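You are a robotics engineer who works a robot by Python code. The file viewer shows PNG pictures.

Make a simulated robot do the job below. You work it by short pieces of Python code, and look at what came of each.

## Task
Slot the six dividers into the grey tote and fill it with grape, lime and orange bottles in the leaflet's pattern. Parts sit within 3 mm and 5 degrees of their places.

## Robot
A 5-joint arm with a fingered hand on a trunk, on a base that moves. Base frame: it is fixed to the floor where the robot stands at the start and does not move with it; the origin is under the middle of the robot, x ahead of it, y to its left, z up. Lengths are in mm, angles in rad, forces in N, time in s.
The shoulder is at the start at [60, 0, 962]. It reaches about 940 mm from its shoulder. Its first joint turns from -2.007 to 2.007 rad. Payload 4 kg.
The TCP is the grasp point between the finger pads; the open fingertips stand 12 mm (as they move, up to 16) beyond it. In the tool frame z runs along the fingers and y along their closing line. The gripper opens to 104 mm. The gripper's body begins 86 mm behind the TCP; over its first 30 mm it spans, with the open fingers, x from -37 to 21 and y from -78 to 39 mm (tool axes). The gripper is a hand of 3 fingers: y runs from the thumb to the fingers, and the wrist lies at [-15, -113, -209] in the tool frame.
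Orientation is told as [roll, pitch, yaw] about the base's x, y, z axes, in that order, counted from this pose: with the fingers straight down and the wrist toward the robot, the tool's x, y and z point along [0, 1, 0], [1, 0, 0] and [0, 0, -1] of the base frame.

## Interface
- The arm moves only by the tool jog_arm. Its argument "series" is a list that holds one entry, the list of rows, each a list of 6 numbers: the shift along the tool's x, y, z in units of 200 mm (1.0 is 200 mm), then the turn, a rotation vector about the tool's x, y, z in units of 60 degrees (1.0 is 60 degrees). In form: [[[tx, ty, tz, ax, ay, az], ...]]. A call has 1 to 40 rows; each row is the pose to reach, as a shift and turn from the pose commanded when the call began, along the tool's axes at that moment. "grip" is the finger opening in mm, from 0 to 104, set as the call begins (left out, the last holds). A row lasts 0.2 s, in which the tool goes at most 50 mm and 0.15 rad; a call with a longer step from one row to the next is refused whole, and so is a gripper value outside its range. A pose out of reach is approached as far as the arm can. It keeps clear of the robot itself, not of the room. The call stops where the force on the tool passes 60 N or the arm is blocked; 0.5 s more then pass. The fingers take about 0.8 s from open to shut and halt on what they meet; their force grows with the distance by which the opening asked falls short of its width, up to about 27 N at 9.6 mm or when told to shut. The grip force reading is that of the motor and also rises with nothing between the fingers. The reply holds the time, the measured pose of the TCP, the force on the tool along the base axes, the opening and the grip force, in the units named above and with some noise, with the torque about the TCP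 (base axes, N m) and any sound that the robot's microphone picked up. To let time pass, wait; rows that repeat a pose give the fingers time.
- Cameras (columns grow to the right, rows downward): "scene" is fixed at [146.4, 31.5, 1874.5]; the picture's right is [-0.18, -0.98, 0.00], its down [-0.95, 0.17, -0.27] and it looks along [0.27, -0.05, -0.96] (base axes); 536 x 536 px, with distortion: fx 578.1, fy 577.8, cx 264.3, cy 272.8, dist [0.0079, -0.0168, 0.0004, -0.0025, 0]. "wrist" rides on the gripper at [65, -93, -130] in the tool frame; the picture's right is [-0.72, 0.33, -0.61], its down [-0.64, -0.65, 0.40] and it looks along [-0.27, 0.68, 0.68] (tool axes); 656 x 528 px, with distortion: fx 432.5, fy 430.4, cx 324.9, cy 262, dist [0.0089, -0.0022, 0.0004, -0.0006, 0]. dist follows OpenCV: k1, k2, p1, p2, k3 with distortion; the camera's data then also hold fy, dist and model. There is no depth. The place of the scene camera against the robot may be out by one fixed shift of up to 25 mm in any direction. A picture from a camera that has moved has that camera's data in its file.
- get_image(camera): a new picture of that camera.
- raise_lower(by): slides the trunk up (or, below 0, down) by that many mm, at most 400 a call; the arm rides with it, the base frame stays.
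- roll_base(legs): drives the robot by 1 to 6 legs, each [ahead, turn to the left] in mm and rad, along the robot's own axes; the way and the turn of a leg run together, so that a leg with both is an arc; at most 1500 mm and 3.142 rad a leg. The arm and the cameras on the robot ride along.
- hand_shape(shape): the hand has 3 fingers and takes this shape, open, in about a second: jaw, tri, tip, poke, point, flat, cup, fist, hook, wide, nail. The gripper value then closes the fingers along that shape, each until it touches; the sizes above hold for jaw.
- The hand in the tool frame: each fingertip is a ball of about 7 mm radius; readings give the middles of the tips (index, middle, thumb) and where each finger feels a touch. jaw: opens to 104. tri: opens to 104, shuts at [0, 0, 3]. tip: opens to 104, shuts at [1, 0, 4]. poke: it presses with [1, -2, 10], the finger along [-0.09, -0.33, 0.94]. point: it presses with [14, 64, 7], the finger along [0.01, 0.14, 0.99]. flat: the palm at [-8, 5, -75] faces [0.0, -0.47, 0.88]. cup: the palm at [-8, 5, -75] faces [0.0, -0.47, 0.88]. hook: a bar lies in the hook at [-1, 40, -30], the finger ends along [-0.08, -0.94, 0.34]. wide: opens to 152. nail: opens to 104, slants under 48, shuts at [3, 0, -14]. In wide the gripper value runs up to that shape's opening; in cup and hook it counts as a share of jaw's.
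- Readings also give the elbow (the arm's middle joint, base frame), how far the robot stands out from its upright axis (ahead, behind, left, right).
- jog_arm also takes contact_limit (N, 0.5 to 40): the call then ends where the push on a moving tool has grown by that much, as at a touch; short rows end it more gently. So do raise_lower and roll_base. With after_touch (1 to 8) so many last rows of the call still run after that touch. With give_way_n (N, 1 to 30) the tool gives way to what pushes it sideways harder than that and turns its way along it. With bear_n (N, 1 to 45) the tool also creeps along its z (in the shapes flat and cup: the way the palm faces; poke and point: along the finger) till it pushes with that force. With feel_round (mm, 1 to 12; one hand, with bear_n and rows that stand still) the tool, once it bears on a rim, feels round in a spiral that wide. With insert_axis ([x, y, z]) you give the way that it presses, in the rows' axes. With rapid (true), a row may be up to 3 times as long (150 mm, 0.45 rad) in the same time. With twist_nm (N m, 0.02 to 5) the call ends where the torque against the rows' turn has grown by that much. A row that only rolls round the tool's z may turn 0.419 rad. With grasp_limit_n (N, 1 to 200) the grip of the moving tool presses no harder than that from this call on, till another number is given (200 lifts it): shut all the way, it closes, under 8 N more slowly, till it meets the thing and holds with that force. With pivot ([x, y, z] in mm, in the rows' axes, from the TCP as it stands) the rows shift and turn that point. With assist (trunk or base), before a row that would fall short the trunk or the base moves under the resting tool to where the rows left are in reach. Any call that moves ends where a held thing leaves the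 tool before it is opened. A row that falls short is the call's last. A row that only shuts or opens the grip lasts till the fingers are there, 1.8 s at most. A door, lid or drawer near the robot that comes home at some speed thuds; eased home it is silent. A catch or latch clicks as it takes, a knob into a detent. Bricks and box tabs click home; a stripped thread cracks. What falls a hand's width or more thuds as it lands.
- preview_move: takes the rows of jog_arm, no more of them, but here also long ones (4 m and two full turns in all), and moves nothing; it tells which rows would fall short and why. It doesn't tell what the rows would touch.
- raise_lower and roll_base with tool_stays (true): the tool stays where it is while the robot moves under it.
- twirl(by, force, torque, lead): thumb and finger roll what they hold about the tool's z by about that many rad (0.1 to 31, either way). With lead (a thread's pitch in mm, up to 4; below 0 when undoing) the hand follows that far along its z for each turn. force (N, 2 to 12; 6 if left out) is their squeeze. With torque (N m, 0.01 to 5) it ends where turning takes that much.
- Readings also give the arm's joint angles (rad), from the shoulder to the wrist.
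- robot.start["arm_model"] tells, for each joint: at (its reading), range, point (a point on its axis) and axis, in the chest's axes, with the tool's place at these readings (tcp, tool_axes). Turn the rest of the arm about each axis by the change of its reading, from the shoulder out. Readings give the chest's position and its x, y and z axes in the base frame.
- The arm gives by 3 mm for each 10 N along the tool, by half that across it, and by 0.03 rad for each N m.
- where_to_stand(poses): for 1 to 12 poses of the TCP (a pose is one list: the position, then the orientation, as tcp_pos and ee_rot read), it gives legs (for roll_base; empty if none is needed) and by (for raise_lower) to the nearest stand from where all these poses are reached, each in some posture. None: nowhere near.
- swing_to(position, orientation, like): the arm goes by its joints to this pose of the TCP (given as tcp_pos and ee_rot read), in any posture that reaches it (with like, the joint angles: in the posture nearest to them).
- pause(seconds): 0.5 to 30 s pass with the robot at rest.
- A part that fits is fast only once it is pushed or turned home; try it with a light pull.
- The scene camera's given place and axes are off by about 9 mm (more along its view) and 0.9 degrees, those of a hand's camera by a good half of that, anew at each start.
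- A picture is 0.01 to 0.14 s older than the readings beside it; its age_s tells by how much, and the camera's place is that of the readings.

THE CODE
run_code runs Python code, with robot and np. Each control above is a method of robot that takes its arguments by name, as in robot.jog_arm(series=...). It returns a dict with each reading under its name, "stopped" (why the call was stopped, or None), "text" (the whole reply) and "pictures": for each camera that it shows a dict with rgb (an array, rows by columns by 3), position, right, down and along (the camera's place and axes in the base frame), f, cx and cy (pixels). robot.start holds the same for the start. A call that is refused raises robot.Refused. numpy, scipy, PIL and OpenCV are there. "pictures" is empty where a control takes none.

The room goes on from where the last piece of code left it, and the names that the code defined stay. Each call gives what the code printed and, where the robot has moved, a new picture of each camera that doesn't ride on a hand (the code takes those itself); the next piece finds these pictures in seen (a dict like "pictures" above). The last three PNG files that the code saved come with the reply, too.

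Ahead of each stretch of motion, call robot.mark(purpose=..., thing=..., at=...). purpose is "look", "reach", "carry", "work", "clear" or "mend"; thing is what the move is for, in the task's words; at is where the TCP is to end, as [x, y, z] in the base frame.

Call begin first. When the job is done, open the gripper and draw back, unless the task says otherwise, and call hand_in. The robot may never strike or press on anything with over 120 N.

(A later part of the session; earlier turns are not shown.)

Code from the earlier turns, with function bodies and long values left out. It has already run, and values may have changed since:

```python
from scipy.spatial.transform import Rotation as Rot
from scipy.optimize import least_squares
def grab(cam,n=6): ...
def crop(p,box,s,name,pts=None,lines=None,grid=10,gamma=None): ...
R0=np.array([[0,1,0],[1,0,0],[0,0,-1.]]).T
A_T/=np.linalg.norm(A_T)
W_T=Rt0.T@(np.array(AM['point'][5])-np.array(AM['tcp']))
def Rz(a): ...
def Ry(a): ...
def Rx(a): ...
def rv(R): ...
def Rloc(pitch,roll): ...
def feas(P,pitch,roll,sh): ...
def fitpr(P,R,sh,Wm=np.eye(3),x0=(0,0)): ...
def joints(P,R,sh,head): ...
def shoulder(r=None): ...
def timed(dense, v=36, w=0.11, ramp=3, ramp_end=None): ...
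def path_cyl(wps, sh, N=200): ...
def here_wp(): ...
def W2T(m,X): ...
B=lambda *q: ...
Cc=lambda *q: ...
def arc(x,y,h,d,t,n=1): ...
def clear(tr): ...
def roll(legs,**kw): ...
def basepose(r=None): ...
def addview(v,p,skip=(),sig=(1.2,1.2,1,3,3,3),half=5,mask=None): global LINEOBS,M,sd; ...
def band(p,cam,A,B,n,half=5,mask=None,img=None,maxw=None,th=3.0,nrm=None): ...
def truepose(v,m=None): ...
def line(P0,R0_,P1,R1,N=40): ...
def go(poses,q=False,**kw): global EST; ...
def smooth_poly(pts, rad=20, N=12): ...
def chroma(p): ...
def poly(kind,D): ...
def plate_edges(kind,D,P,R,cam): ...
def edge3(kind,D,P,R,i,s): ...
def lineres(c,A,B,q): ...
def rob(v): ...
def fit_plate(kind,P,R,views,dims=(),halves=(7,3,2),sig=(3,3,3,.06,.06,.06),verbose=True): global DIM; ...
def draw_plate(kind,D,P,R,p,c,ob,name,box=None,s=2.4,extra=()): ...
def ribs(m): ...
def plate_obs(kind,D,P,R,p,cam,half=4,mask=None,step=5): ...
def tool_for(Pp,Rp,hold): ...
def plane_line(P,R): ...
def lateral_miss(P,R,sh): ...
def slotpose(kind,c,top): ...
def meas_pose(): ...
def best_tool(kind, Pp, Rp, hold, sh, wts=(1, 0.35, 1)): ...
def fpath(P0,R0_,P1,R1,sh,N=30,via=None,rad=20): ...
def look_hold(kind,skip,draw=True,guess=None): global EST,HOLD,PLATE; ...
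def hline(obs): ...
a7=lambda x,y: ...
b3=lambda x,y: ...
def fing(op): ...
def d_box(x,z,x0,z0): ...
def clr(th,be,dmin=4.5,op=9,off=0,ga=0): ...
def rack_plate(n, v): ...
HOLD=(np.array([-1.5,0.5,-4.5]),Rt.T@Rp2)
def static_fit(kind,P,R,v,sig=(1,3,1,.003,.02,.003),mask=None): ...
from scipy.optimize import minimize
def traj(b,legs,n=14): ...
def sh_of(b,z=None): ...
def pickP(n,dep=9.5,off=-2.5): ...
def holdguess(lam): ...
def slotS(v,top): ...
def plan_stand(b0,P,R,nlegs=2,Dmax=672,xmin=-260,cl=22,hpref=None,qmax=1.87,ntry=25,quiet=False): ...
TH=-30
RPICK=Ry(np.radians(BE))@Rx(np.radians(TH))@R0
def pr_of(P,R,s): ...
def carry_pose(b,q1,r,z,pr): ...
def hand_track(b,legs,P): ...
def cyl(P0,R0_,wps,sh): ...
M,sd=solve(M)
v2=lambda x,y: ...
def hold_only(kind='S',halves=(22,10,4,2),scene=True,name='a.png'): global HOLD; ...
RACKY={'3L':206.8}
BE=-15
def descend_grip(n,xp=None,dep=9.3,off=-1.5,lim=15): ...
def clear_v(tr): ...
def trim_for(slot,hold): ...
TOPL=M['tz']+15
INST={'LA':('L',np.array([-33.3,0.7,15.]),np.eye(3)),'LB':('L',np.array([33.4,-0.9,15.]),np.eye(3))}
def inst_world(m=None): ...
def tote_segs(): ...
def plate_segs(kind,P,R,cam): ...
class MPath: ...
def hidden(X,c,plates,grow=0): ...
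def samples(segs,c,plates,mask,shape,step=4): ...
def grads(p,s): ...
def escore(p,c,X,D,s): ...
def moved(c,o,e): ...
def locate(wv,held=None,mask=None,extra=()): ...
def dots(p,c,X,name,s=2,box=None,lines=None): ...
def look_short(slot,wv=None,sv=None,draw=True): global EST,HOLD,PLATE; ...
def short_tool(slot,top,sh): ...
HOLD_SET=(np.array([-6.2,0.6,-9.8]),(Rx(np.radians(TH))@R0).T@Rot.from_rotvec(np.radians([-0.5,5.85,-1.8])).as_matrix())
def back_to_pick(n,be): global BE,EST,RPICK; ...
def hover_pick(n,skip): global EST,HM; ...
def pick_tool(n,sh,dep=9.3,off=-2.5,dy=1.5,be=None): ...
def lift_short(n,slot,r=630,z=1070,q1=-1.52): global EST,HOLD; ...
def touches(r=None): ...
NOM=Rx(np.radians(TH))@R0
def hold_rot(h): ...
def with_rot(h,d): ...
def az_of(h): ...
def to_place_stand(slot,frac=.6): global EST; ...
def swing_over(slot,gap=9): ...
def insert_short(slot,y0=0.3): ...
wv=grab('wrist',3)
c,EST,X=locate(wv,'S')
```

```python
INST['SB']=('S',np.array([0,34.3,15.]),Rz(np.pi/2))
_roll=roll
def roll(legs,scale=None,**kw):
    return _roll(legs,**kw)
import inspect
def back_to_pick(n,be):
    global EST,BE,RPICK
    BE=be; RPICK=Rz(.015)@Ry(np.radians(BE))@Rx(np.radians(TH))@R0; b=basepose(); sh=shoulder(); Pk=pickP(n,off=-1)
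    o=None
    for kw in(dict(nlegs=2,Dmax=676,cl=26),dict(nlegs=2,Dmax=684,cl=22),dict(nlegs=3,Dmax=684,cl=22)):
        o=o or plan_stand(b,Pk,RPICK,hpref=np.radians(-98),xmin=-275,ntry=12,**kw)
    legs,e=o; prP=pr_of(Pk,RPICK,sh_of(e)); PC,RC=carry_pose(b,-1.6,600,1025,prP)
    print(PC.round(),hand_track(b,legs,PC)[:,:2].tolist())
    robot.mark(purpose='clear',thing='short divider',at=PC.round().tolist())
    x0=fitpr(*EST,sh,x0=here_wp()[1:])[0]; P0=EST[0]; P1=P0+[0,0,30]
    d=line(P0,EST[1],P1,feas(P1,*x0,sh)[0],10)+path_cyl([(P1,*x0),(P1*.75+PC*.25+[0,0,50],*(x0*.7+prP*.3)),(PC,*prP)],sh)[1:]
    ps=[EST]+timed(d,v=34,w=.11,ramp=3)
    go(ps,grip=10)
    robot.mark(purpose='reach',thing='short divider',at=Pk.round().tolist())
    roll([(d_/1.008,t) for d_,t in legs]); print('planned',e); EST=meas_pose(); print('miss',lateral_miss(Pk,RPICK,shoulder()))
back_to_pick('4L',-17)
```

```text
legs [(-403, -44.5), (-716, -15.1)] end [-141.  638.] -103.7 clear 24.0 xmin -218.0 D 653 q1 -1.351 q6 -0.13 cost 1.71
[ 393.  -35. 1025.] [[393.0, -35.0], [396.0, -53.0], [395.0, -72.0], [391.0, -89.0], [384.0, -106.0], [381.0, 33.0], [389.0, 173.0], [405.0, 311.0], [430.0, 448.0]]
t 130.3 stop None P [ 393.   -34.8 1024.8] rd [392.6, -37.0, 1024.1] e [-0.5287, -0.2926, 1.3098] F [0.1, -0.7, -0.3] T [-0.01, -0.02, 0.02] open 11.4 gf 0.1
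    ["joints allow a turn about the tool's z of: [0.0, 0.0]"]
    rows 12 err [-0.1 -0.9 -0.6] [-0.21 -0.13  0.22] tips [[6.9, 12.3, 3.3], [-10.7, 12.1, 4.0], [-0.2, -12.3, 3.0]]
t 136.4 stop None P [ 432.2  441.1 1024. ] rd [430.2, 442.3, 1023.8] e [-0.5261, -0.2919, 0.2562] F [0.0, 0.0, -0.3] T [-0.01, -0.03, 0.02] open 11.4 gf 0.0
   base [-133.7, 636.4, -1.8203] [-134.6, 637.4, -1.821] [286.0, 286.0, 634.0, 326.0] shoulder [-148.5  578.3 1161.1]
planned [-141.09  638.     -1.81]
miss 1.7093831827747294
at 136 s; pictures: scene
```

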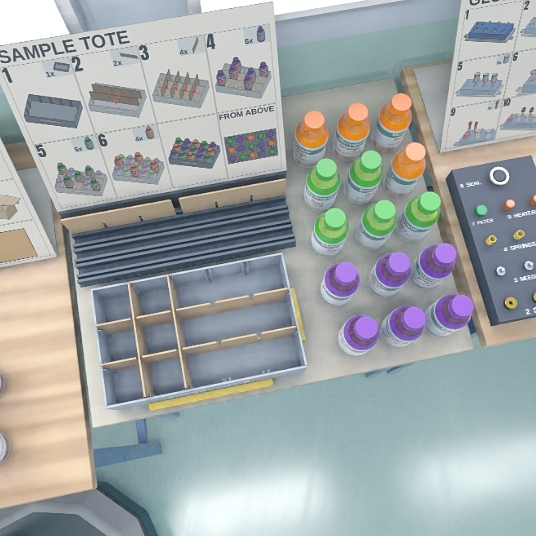

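```python
PH=hover_pick('4L',('L1','L2','3L','3R'))
print(meas_pose()[0])
```

```text
[-29.98 -17.     0.69] {'D': 647, 'q1': np.float64(-1.358), 'q2': np.float64(1.244), 'q4': np.float64(0.986), 'q6': np.float64(-0.153), 'off': np.float64(0.0), 'elbow': array([ 150.,  430., 1235.]), 'wrist': array([ 421.,  295., 1047.])}
t 139.3 stop None P [585.5 204.3 930.9] rd [584.3, 205.7, 929.4] e [-0.5256, -0.2936, 0.0124] F [-0.9, 0.4, -0.6] T [0.03, -0.05, -0.03] open 11.4 gf 0.1
    ["joints allow a turn about the tool's z of: [0.0, 0.0]"]
    rows 12 err [-1.3 -0.1 -0.6] [-0.14  0.14 -0.01] tips [[6.9, 12.3, 3.3], [-10.7, 12.1, 4.0], [-0.2, -12.3, 3.0]]
cost 177.6
cost 177.5
wk7 [-0.01, -0.0, -0.01, -1.3, -0.0, 0.86] {'4L': 28, '4R': 9}
true [585.5 204.3 930.9] aim [586.1 205.1 930.8]
[584.89 205.   930.16]
at 139 s; pictures: scene, a.png
```

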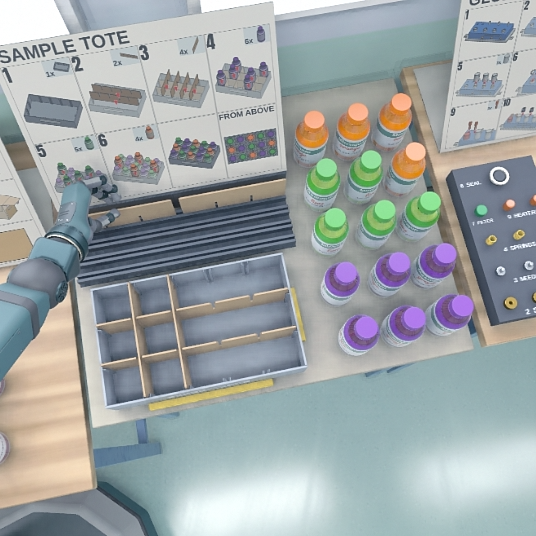

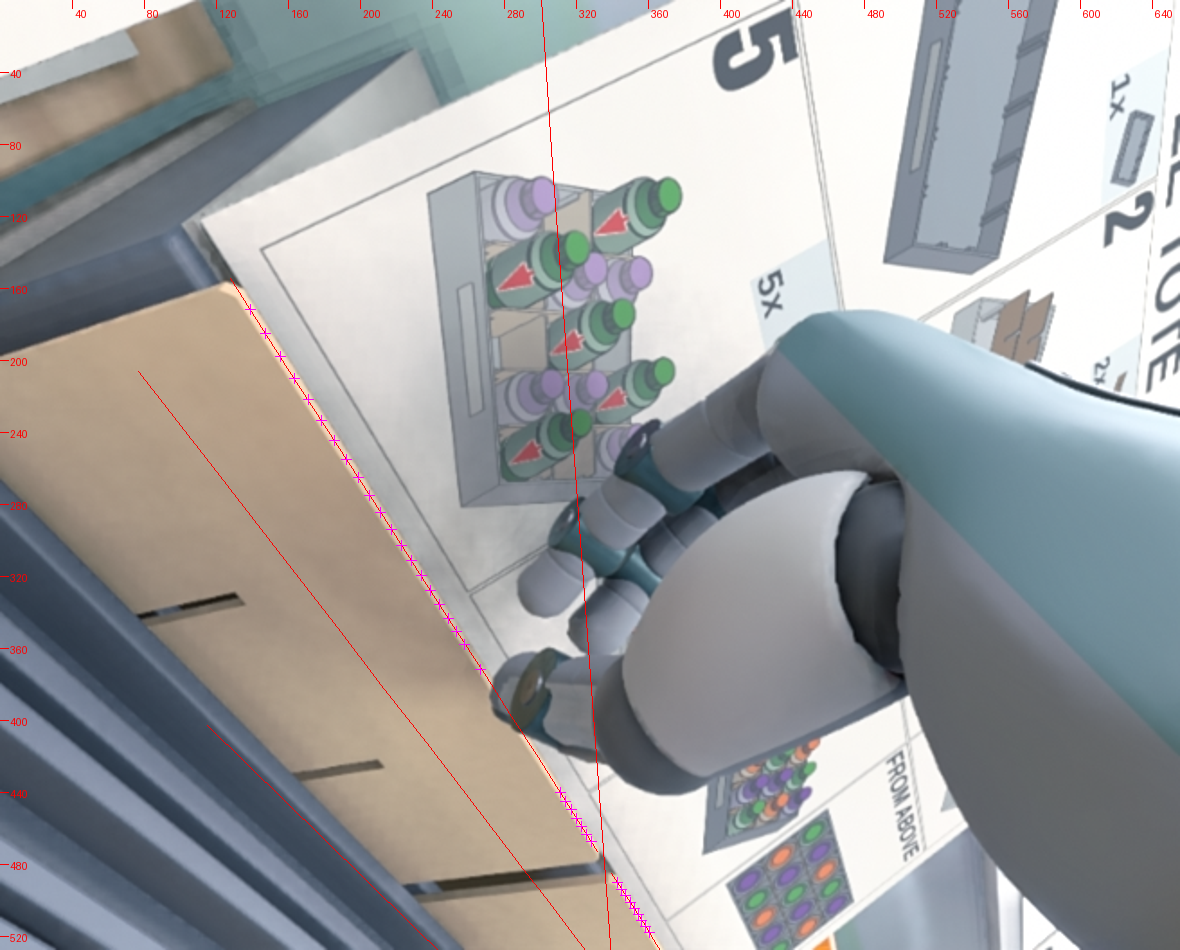

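```python
EST=((EST[0]+meas_pose()[0])/2+[.3,0,0],EST[1])
ok=descend_grip('4L',dep=8.6,off=-2.0); print(ok,touches())
crop(grab('wrist',3),(100,150,480,528),2.6,'a.png',grid=20)
```

```text
t 141.1 stop None P [584.5 205.6 899.6] rd [585.4, 205.1, 901.2] e [-0.5265, -0.2935, 0.0153] F [-0.6, -0.1, -0.2] T [0.01, -0.02, 0.01] open 11.4 gf 0.0
    ["joints allow a turn about the tool's z of: [0.0, 0.0]"]
    rows 7 err [0.3 0.8 0.2] [-0.05  0.13  0.19] tips [[6.9, 12.3, 3.3], [-10.7, 12.1, 4.0], [-0.2, -12.3, 3.0]]
t 142.8 stop None P [586.  205.2 902.1] rd [585.2, 204.6, 900.1] e [-0.5267, -0.2921, 0.016] F [0.4, 0.4, 0.2] T [-0.02, 0.06, 0.04] open 0.1 gf 14.6
    ['mean force: [-0.22, 0.0, 0.04]', 'touch: [[4.5, 0.9, 2.6], [-11.6, 3.2, 3.6], [-0.2, -2.0, 4.1]]', "joints allow a turn about the tool's z of: [0.0, 0.0]"]
[[6.6, 5.3, 3.0], [-10.7, 7.3, 3.3], [-1.0, -7.2, 3.1]]
True 3
at 143 s; pictures: scene, a.png
```

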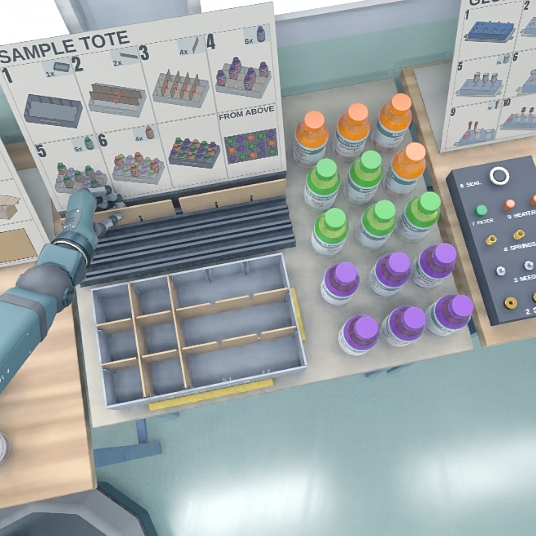

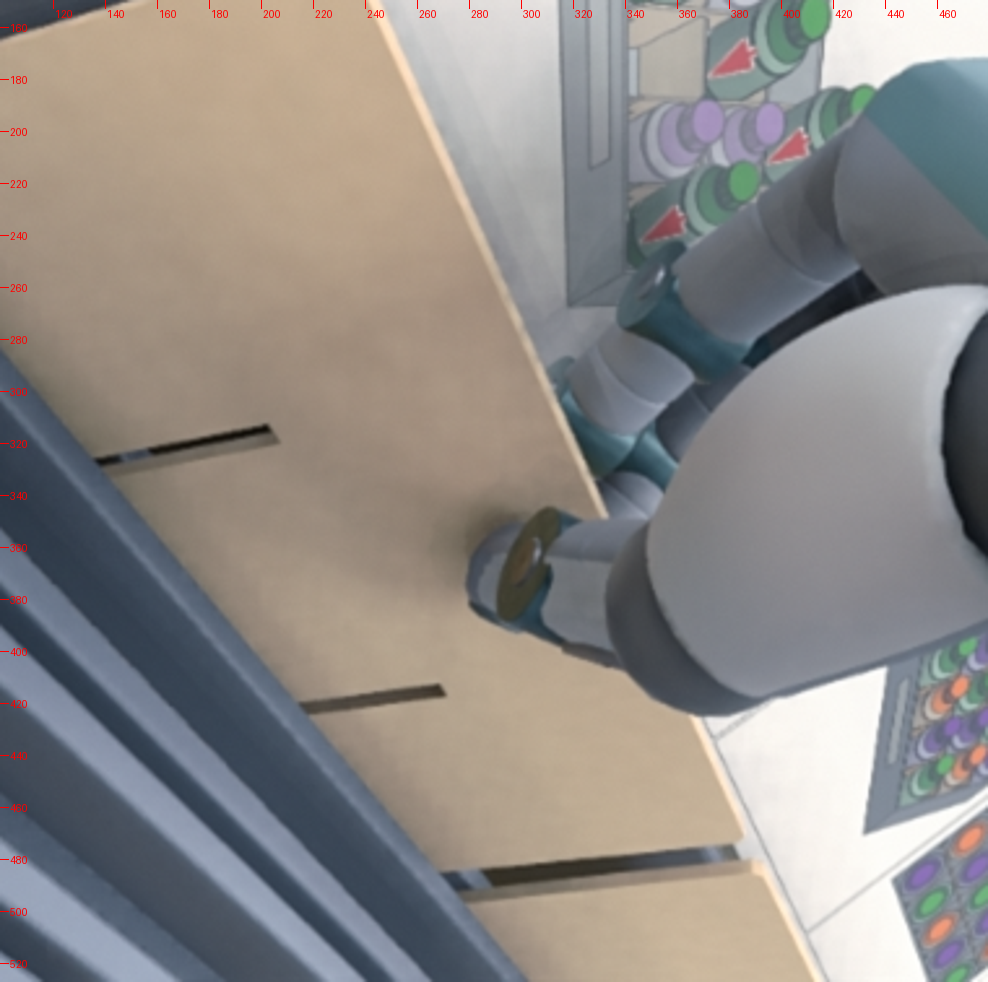

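```python
EST=meas_pose()
def lift_short(n,slot,r=630,z=1070,q1=-1.52):
    global EST,HOLD
    b=basepose(); sh=shoulder(); P0,R0_=EST
    Rn=HOLD_SET[1].T
    HOLD=(Rn.T@(np.array([P0[0]+.5,RACKY.get(n,M[n+'y']-.7),M['pz']+1])-P0),Rn.T)
    a=Rn@A_T; Rl=Rz(-np.arctan2(a[1],a[0]))@Rn
    pr=least_squares(lambda x:rv(Rloc(*x)@Rl.T),(-.3,-.6)).x
    PC,RC=carry_pose(b,q1,r,z,pr)
    robot.mark(purpose='carry',thing='short divider',at=slotS(slot,900)[0].round().tolist())
    x0=fitpr(P0,R0_,sh,x0=here_wp()[1:])[0]
    Pa=np.array([M[n+'x']-.8,P0[1],P0[2]+23]); P1=Pa+[-5,0,8]; R1=feas(P1,*x0,sh)[0]
    r=go(timed(fpath(P0,R0_,P1,R1,sh,via=[[Pa[0],P0[1],P0[2]+8],Pa],rad=1.5),v=5,ramp=0,ramp_end=0),contact_limit=5)
    if r['stopped']: return False
    d2=path_cyl([(EST[0],*x0),(P0+[-55,14,92],*(x0*.7+pr*.3)),(PC,*pr)],sh)
    return not go(timed(d2,v=32,w=.1,ramp=2,ramp_end=3))['stopped']
if lift_short('4L',-33.5,r=600,q1=-1.45): wv,sv=hold_only(halves=(12,6,3,2))
```

```text
t 144.6 stop None P [582.  206.  931.4] rd [580.9, 204.6, 929.5] e [-0.5201, -0.3024, 0.0036] F [-0.4, -0.4, 0.3] T [0.0, 0.01, 0.02] open 0.1 gf 15.4
    ['touch: [[4.7, 1.8, 3.5], [-10.5, 1.1, 3.7], [-0.2, -2.0, 2.5]]', "joints allow a turn about the tool's z of: [0.0, 0.0]"]
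    rows 7 err [ 0.6  0.4 -1.6] [ 0.37 -0.62 -0.37] tips [[5.6, 6.3, 4.1], [-11.3, 6.5, 4.1], [-0.8, -5.5, 3.2]]
t 147.4 stop None P [ 405.2  353.6 1068.8] rd [405.0, 352.1, 1068.8] e [-0.5138, -0.1073, 0.159] F [-0.8, 0.7, -0.8] T [-0.04, -0.01, 0.0] open 0.1 gf 15.2
    ['touch: [[6.6, 2.7, 2.9], [-10.8, 0.8, 3.0], [-1.3, -0.8, 3.3]]', "joints allow a turn about the tool's z of: [0.0, 0.0]"]
    rows 12 err [-2.   1.3 -1.2] [ 0.22 -0.31 -0.23] tips [[4.6, 7.2, 4.1], [-10.7, 4.9, 3.6], [-0.8, -5.5, 3.2]]
plate [ 403.81  352.02 1079.58] sd [0.279, 0.06, 0.138, 0.001, 0.002, 0.001] n [80] cost 22.8 {}
hold [-6.49 -0.5  -8.86] rot vs tool (tilt,lean,yaw) [ 1.08  2.   -8.67]
at 147 s; pictures: scene, a.png
```

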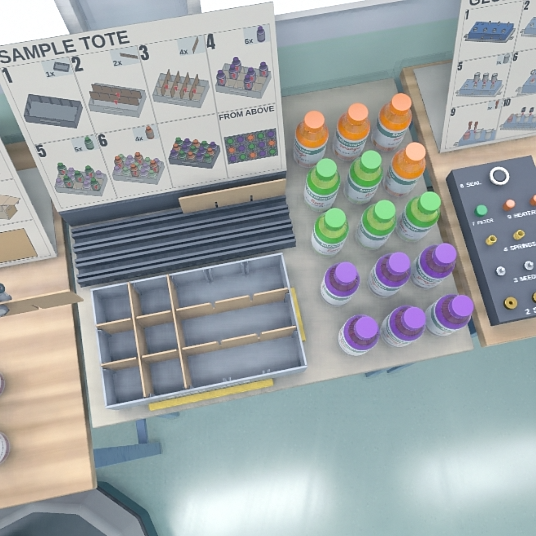

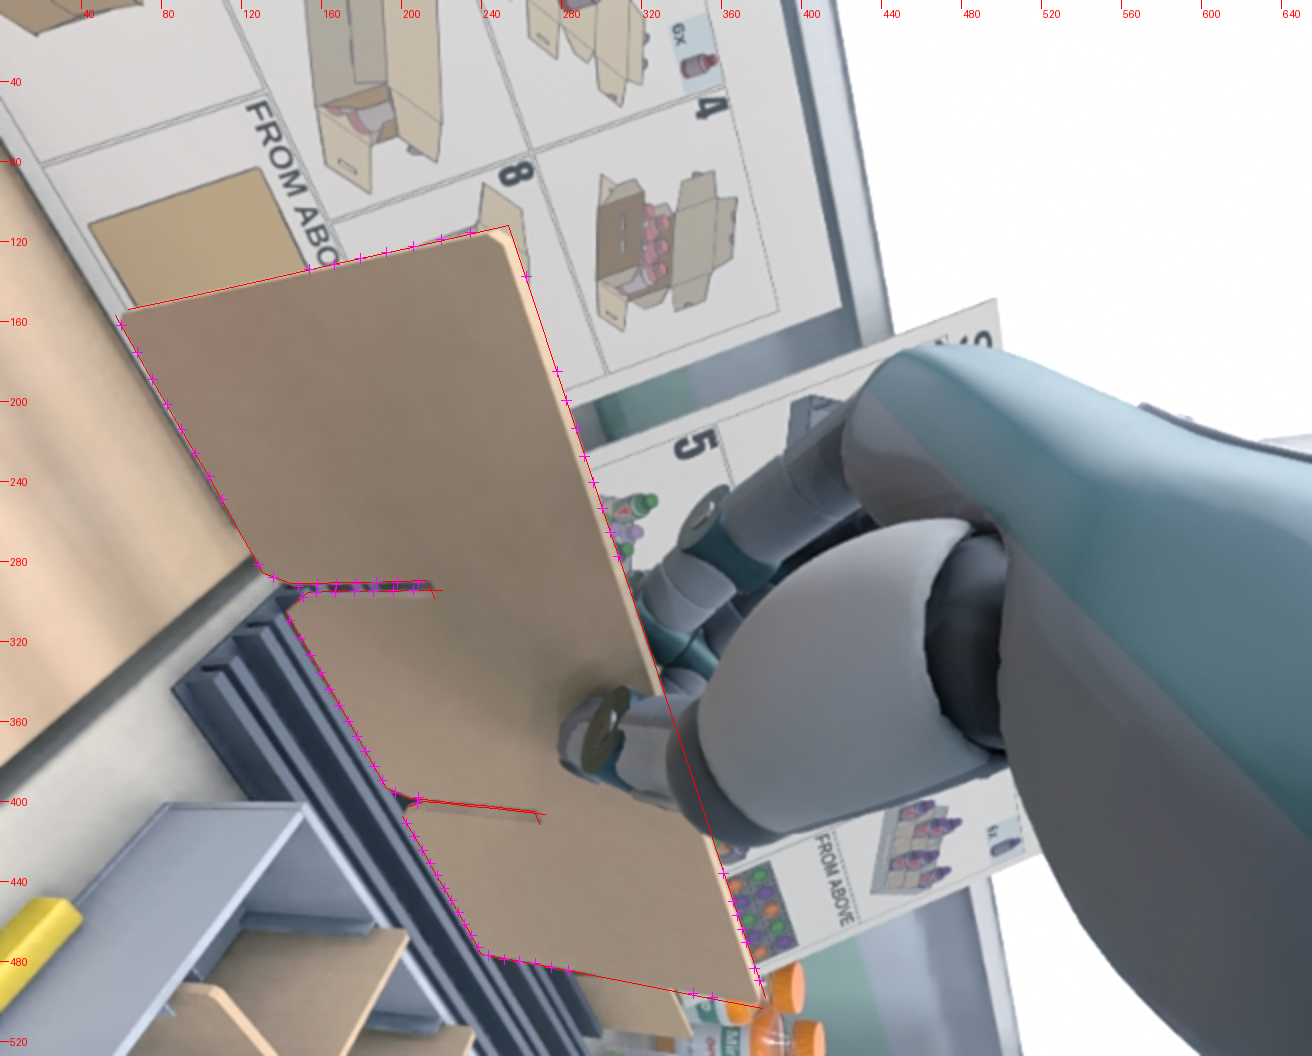

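```python
def to_place_stand(slot,frac=.15):
    global EST
    d=hold_rot(HOLD); hs=with_rot(HOLD,d+[0,(5.85-d[1])*frac,(-2.5-d[2])*frac]); print('az now',az_of(HOLD).round(1),'expected',az_of(hs).round(1))
    b=basepose(); Pd,Rd=tool_for(*slotS(slot,M['tz']+60),hs)
    o=None
    for kw in(dict(cl=45,xmin=-275,Dmax=660,qmax=1.82),dict(cl=32,xmin=-280,Dmax=668,qmax=1.84),dict(cl=25,xmin=-290,Dmax=674,qmax=1.85)):
        o=o or plan_stand(b,Pd,Rd,2,ntry=10,**kw)
    legs,e=o; print(hand_track(b,legs,EST[0])[:,:2].tolist())
    roll([(d_/1.005,t) for d_,t in legs]); print('planned',e); EST=meas_pose()
    hold_only(halves=(14,8,4,2)); print('trim',trim_for(slot,HOLD))
def plan_stand(b0,P,R,nlegs=2,Dmax=672,xmin=-260,cl=22,hpref=None,qmax=1.87,ntry=25,quiet=False):
    wv=P+R@W_T; best=None; a=R@A_T; dy=(wv[1]-a[1]/a[0]*(wv[0]+100))-b0[1]; sg=-np.sign(dy)
    def un(x): return [(x[2*i]*500,x[2*i+1]) for i in range(nlegs)]
    def end(x): return traj(b0,un(x),1)[-1]
    def cost(x):
        L=un(x); e=end(x); c=sum(abs(d) for d,t in L)/1000+sum(t*t/(abs(d)/600+.12) for d,t in L)*.25
        if hpref is not None: c+=1.0*(e[2]-hpref)**2
        return c+(np.linalg.norm(wv-sh_of(e))/700)**4*.5
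    c0=min(cl,clear_v(np.array(b0)[None])[0]-1,27)
    def ineq(x):
        tr=traj(b0,un(x)); e=tr[-1]; s=sh_of(e); v=wv-s; q1=e[2]-np.arctan2(v[1],v[0]); cv=clear_v(tr)
        return np.r_[(cv[1:]-c0)/50,(cv[-1]-cl)/50,(tr[1:,0]-xmin)/50,(Dmax-np.linalg.norm(v))/50,qmax-abs(q1),sg*x[::2]-.1]
    rg=np.random.default_rng(0)
    for k in range(ntry):
        f=rg.dirichlet(np.ones(nlegs)*3)*(abs(dy)+60)*sg/500; x0=np.c_[f,rg.normal(0,.45,nlegs)].ravel()
        r=least_squares(lambda x:np.r_[lateral_miss(P,R,sh_of(end(x)))/50,np.minimum(ineq(x),0),(x-x0)*.01],x0,max_nfev=40)
        if r.cost>.003: continue
        r2=minimize(cost,r.x,method='SLSQP',constraints=[{'type':'eq','fun':lambda x:lateral_miss(P,R,sh_of(end(x)))/50},{'type':'ineq','fun':ineq}],options=dict(maxiter=60))
        for x in(r.x,r2.x):
            if ineq(x).min()>-.03 and abs(lateral_miss(P,R,sh_of(end(x))))<.7 and(best is None or cost(x)<cost(best)): best=x
        if best is not None and k>=5: break
    if best is None: return None
    L=un(best); tr=traj(b0,L); e=tr[-1]; j=joints(P,R,sh_of(e),e[2])
    if not quiet: print('  legs',[(round(d),round(float(np.degrees(t)),1)) for d,t in L],'end',e[:2].round(),np.degrees(e[2]).round(1),'clear',clear_v(tr).min().round(),clear_v(tr)[-1].round(),'xmin',tr[:,0].min().round(),'D',j['D'],'q1',j['q1'],'cost',round(cost(best),2))
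    return L,e
to_place_stand(-33.5)
```

```text
az now 65.2 expected 64.5
  legs [(889, 15.2), (423, 54.2)] end [ -47. -603.] -34.9 clear 15.0 45.0 xmin -238.0 D 633 q1 -1.736 cost 1.93
[[407.0, 352.0], [377.0, 171.0], [358.0, -11.0], [352.0, -194.0], [359.0, -377.0], [387.0, -338.0], [406.0, -294.0], [414.0, -246.0], [411.0, -198.0]]
t 154.9 stop None P [ 406.4 -168.6 1069.5] rd [405.7, -171.6, 1068.5] e [-0.5138, -0.1079, 1.3816] F [-0.7, -0.2, -0.6] T [0.02, 0.0, -0.02] open 0.1 gf 15.5
    ['touch: [[6.3, 3.9, 3.9], [-9.7, 0.8, 2.7], [-1.4, -1.7, 3.0]]']
   base [-46.8, -581.8, -0.5979] [-49.0, -584.6, -0.595] [286.0, 286.0, 635.0, 326.0] shoulder [   2.8 -615.6 1161.1]
planned [ -46.53 -602.78   -0.61]
plate [ 407.47 -169.23 1080.02] sd [0.143, 0.187, 0.127, 0.002, 0.001, 0.001] n [79] cost 23.2 {}
hold [-6.24  0.72 -8.59] rot vs tool (tilt,lean,yaw) [-0.78  3.02 -8.61]
trim (np.float64(45.49953004253334), array([  -9.19, -607.41,   -0.6 ]))
at 155 s; pictures: scene, a.png
```

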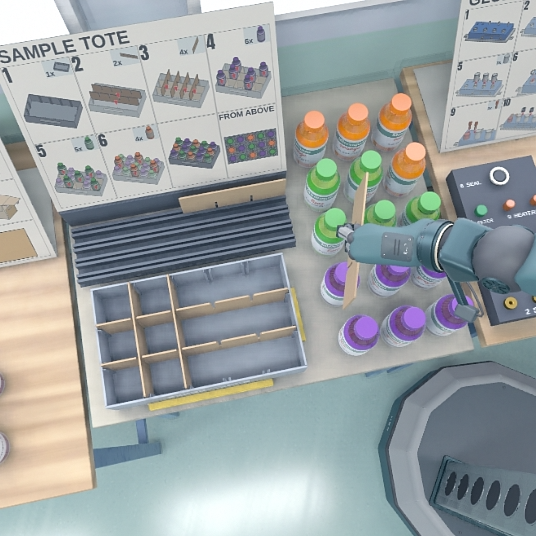

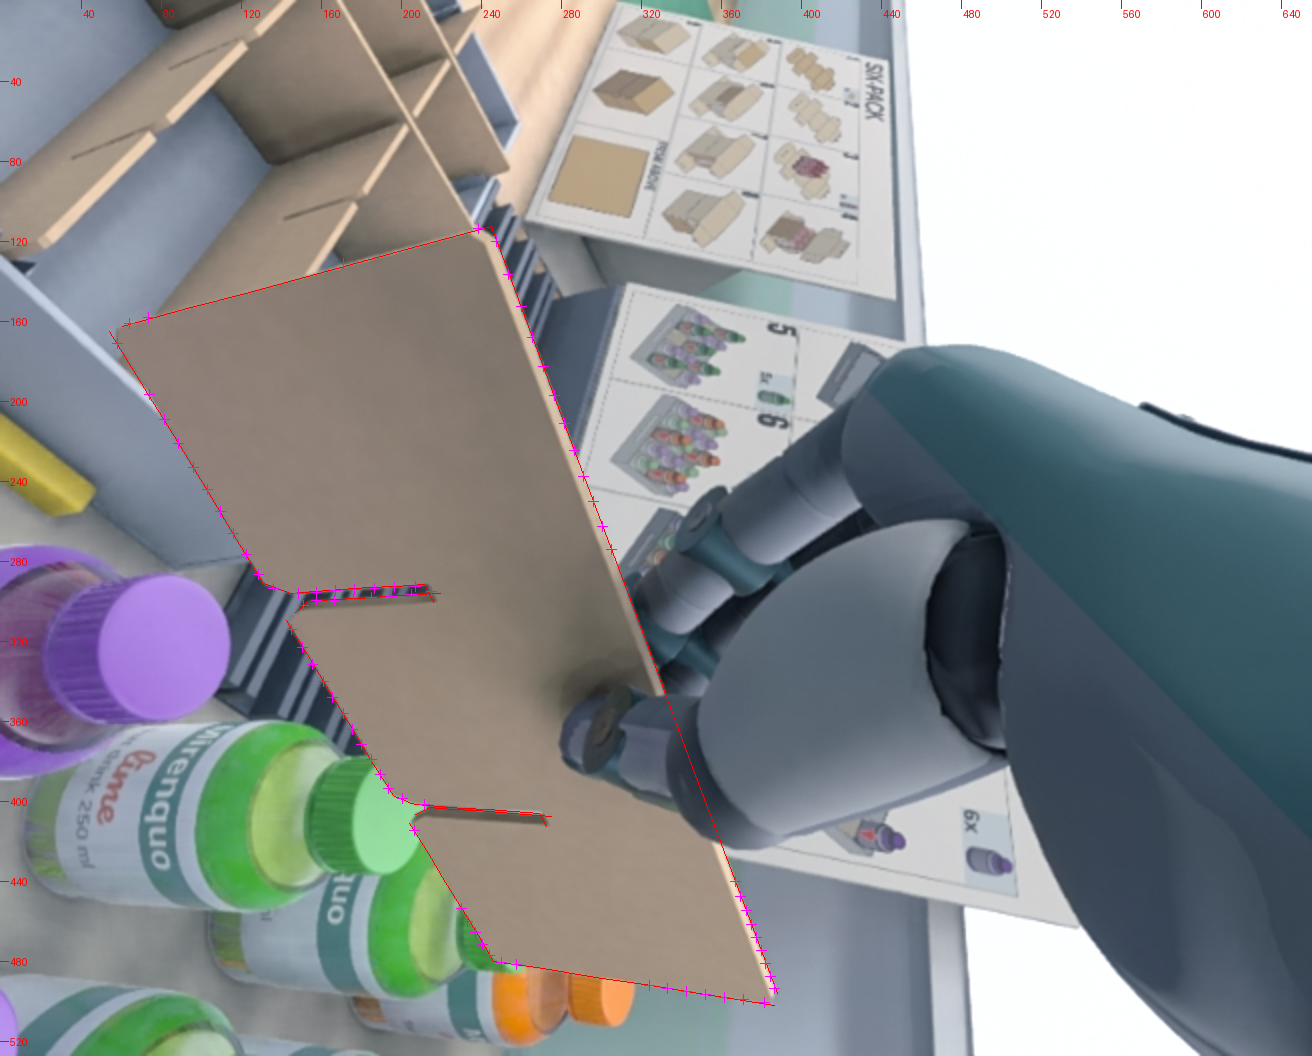

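```python
def swing_trim(slot,d,gap=11):
    global EST
    b=basepose(); sh=shoulder(); b2=arc(*b,d,0)[-1]; print('clear after trim',clear_v(b2[None]))
    P1,R1,x,e=short_tool(slot,TOPL+85+gap,sh_of(b2)); print('resid',e,joints(P1,R1,sh_of(b2),b2[2]))
    Pq=P1+np.r_[b[:2]-b2[:2],0]; x0=np.array(here_wp()[1:])
    mid=np.r_[(EST[0][:2]*.25+Pq[:2]*.75),max(Pq[2]+58,EST[0][2]-8)]
    go(timed(cyl(*EST,[(mid,x*.7+x0*.3),(Pq,x)],sh),v=32,w=.1,ramp=3,ramp_end=4))
    hold_only(halves=(8,4,2)); print('trim',trim_for(slot,HOLD))
swing_trim(-33.5,32)
```

```text
clear after trim [20.21]
resid [-0.34  0.61 -0.4 ] {'D': 620, 'q1': np.float64(-1.752), 'q2': np.float64(0.942), 'q4': np.float64(1.171), 'q6': np.float64(0.189), 'off': np.float64(0.0), 'elbow': array([ 149., -362., 1330.]), 'wrist': array([ 280.,  -67., 1179.])}
t 158.0 stop None P [324.2  84.6 996.1] rd [324.1, 82.9, 994.5] e [-0.518, -0.0413, 1.7154] F [0.1, 0.4, 0.4] T [-0.01, 0.01, -0.02] open 0.1 gf 15.3
    ['touch: [[6.0, 3.2, 3.9], [-10.8, 1.5, 2.4], [-1.2, -1.0, 3.2]]', "joints allow a turn about the tool's z of: [0.0, 0.0]"]
    rows 13 err [-1.3 -0.4  0.2] [-0.03  0.07 -0.02] tips [[4.5, 6.8, 4.5], [-11.4, 6.4, 3.9], [-0.7, -6.2, 1.7]]
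plate [ 325.89   85.4  1006.71] sd [0.055, 0.254, 0.174, 0.002, 0.001, 0.001] n [48] cost 5.0 {}
hold [-6.8   0.99 -8.25] rot vs tool (tilt,lean,yaw) [ 0.84  3.68 -9.49]
trim (np.float64(42.0003650399204), array([ -11.88, -605.33,   -0.6 ]))
at 158 s; pictures: scene, a.png
```

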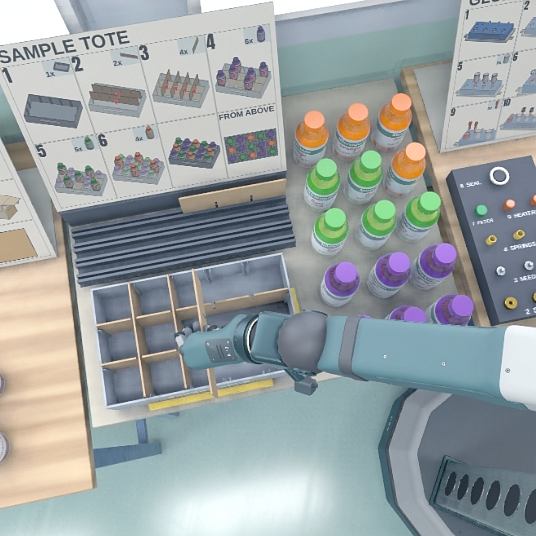

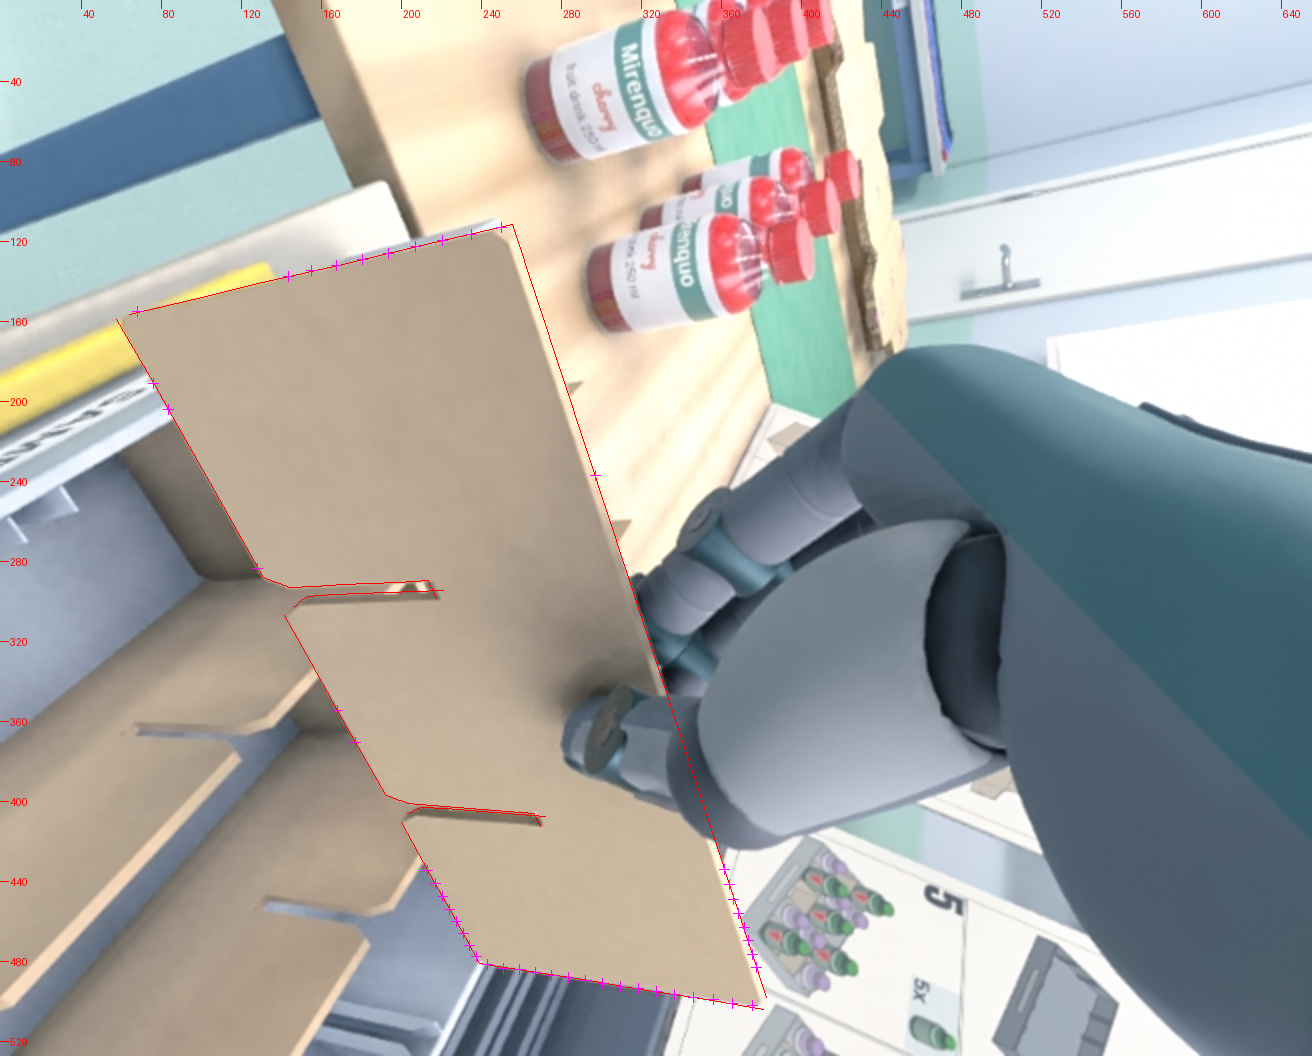

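```python
roll([[33,0]]); EST=meas_pose()
hold_only(halves=(8,4,2)); look_short(-33.5)
print(short_tool(-33.5,TOPL+85+5,shoulder())[3])
```

```text
t 159.3 stop None P [353.3  63.4 996.7] rd [352.2, 63.4, 994.9] e [-0.5176, -0.0409, 1.7137] F [-0.7, 0.1, 0.6] T [0.01, -0.02, 0.0] open 0.1 gf 15.0
    ['touch: [[6.0, 2.4, 4.0], [-11.0, 0.5, 2.9], [-1.0, -0.6, 2.6]]']
   base [-19.3, -600.2, -0.5997] [-18.7, -600.2, -0.601] [286.0, 286.0, 795.0, 326.0] shoulder [  30.2 -634.1 1162.3]
plate [ 355.04   64.28 1007.3 ] sd [0.082, 0.21, 0.13, 0.002, 0.001, 0.001] n [72] cost 23.8 {}
hold [-6.82  1.09 -8.33] rot vs tool (tilt,lean,yaw) [ 0.92  3.84 -9.44]
  locate [ 0.45 -0.76 -0.78  4.7   1.81  0.22] n 525 score 1.58 -> 1.68
plate [ 355.89   64.91 1005.67] sd [0.091, 0.173, 0.111, 0.002, 0.001, 0.001] n [70, 47] cost 49.0 {}
  tool [353.8  62.6 995.9] hold [-6.88  2.43 -7.25] lower corners [[-96.83, -0.93, 27.96], [98.06, -6.18, 24.05]] top [  2.39  -0.74 110.94] tilt,lean,yaw [ 1.17  1.91 -1.52]
[-0.47  0.83 -0.58]
at 159 s; pictures: scene, a.png, b.png
```

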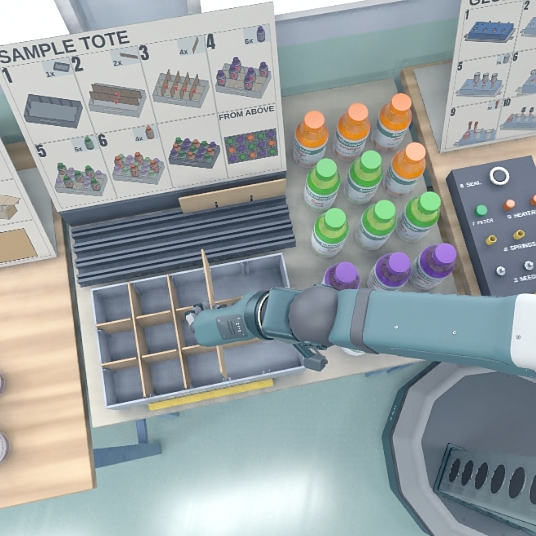

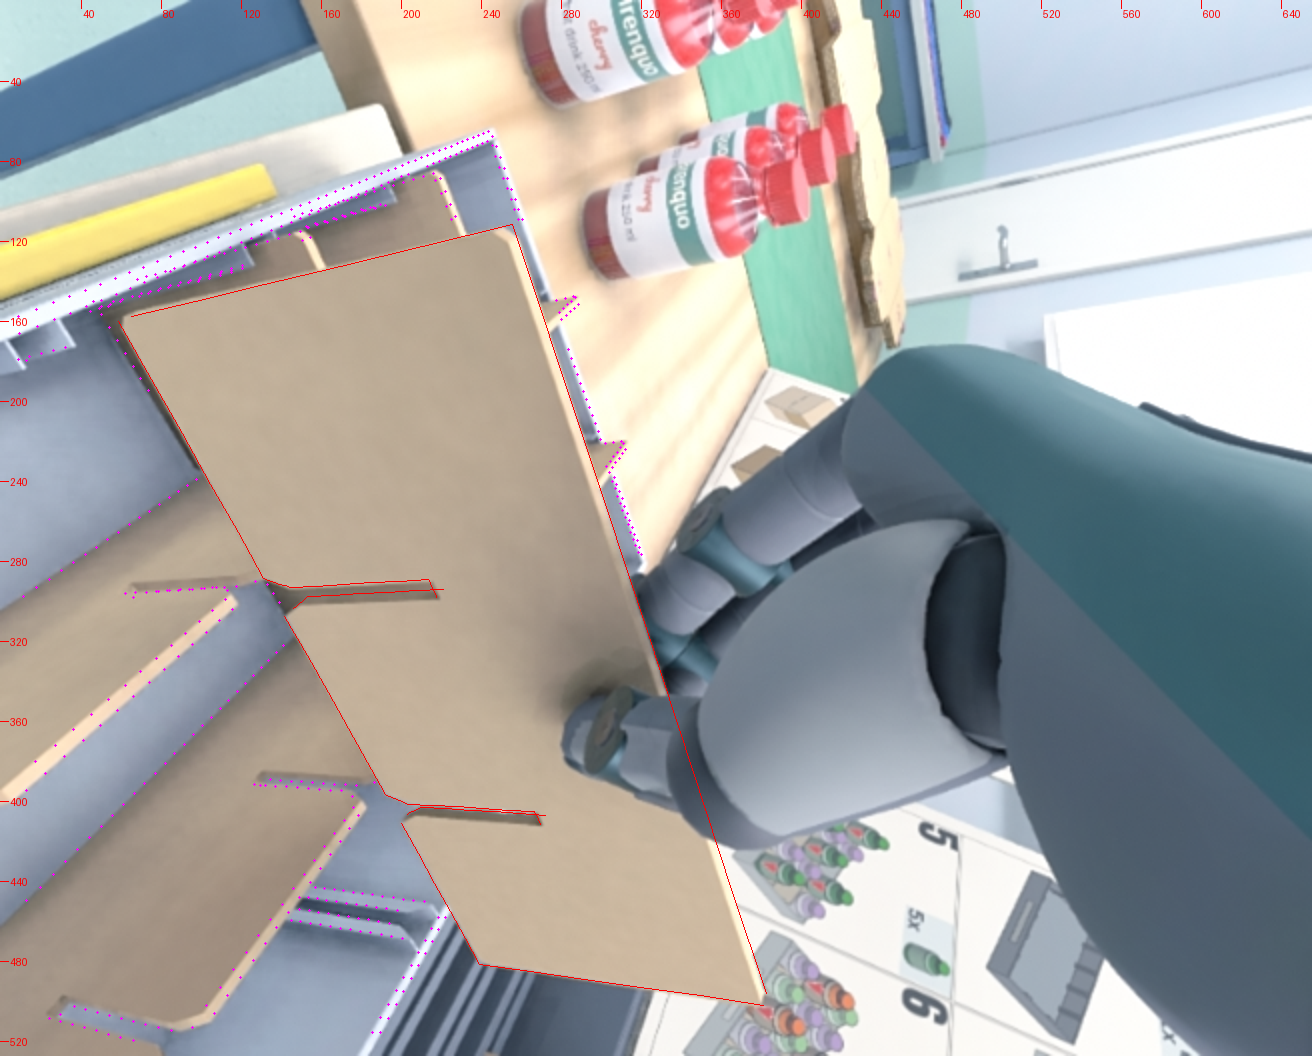

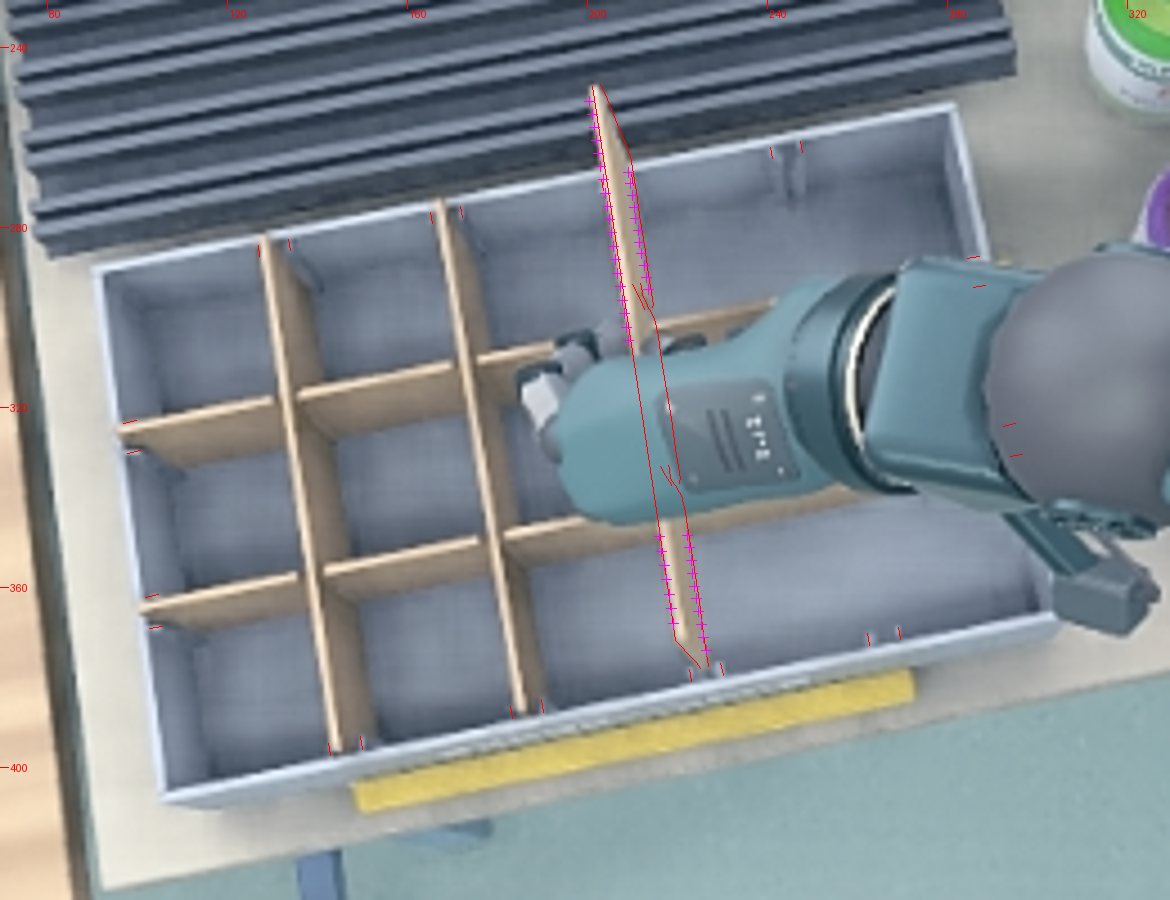

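```python
sh=shoulder(); P1,R1,x,e=short_tool(-33.5,TOPL+85+4,sh)
go(timed(fpath(*EST,P1,R1,sh),v=5,w=.02,ramp=0,ramp_end=1))
look_short(-33.5,draw=False)
```

```text
t 160.2 stop None P [350.8  67.3 990.5] rd [350.2, 64.4, 988.7] e [-0.5449, -0.057, 1.7338] F [-0.4, 0.9, -0.2] T [-0.02, 0.02, 0.0] open 0.1 gf 15.4
    ['touch: [[5.9, 2.8, 3.8], [-10.9, 1.8, 3.0], [-0.6, -0.8, 2.7]]', "joints allow a turn about the tool's z of: [0.0, 0.0]"]
    rows 3 err [-0.5  1.1  0.8] [-0.19  0.16  0.07] tips [[4.5, 6.8, 4.5], [-9.5, 5.7, 3.4], [-0.7, -6.2, 1.7]]
  locate [ 0.26 -1.97 -1.15  1.29  1.26 -0.25] n 454 score 1.3 -> 1.65
plate [352.84  67.43 999.28] sd [0.197, 0.172, 0.112, 0.002, 0.001, 0.001] n [65, 47] cost 44.2 {}
  tool [351.   65.4 989.3] hold [-6.9   2.32 -7.34] lower corners [[-95.78, 0.51, 16.91], [99.15, 0.83, 22.27]] top [ -0.65   1.78 104.55] tilt,lean,yaw [-1.58  0.75  0.08]
at 160 s; pictures: scene
```

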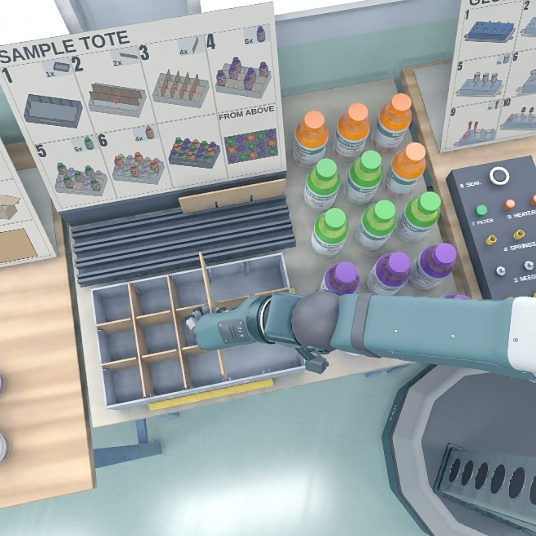

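```python
def insert_short(slot,y0=0.3,fix=0.):
    sh=shoulder(); x0=fitpr(*EST,sh,x0=here_wp()[1:])[0]; P0,R0_=EST; pre=[]
    if fix:
        h0=W2T(M,PLATE[0]+PLATE[1]@[0,0,-85])[2]
        x1=short_tool(slot,M['tz']+85+h0,sh)[2]; x0=x0+(x1-x0)*fix
    R1=feas(P0,*x0,sh)[0]; Pp,Rp=P0+R1@HOLD[0],R1@HOLD[1]
    low=W2T(M,Pp+Rp@[0,0,-85]); top=W2T(M,Pp); print('pred',np.degrees(rv(slotS(slot,0)[1].T@Rp)).round(2),low.round(1))
    el=(low-[0,slot+y0,0])*[1,1,0]; et=(top-[0,slot+y0,0])*[1,1,0]; h=low[2]
    P1=P0-el*.9+[0,0,-min(4,max(h-18,0))]
    W=[P1,P0-el*.9+[0,0,-h-8],P0-(el+et)*.45+[0,0,-h-42],P0-et*.9+[0,0,-h-71.6]]
    d=[(p,feas(p,*x0,sh)[0]) for a,b in zip(W,W[1:]) for p in np.linspace(a,b,10,endpoint=False)]+[(W[-1],feas(W[-1],*x0,sh)[0])]
    return go([d[0]]+timed(d,v=5,ramp=1,ramp_end=0),contact_limit=7)
insert_short(-33.5,fix=.7)
wv=grab('wrist',3); c,EST,X=locate(wv,'S'); print(EST[0],W2T(M,EST[0]+EST[1]@HOLD[0])); dots(wv,c,X,'a.png')
```

```text
pred [-0.93  1.01 -0.54] [  0.9 -33.2  19.5]
t 164.7 stop None P [353.5  65.5 899.9] rd [351.3, 63.3, 899.2] e [-0.5386, -0.0597, 1.7247] F [-1.9, -0.4, 4.3] T [0.0, -0.03, 0.04] open 0.1 gf 14.9
    ['touch: [[7.2, 2.6, 3.4], [-11.2, 1.9, 2.9], [-1.8, -0.1, 3.2]]', "joints allow a turn about the tool's z of: [0.0, 0.0]"]
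    rows 20 err [0.9 0.4 1.4] [ 0.28 -0.32  0.19] tips [[5.8, 7.0, 4.1], [-12.5, 5.7, 2.7], [-0.7, -5.8, 1.6]]
  locate [-1.51 -0.3  -0.86  4.79  0.05  0.61] n 573 score 0.94 -> 1.66
[352.02  65.24 899.09] [  0.39 -31.92  14.33]
at 165 s; pictures: scene, a.png
```

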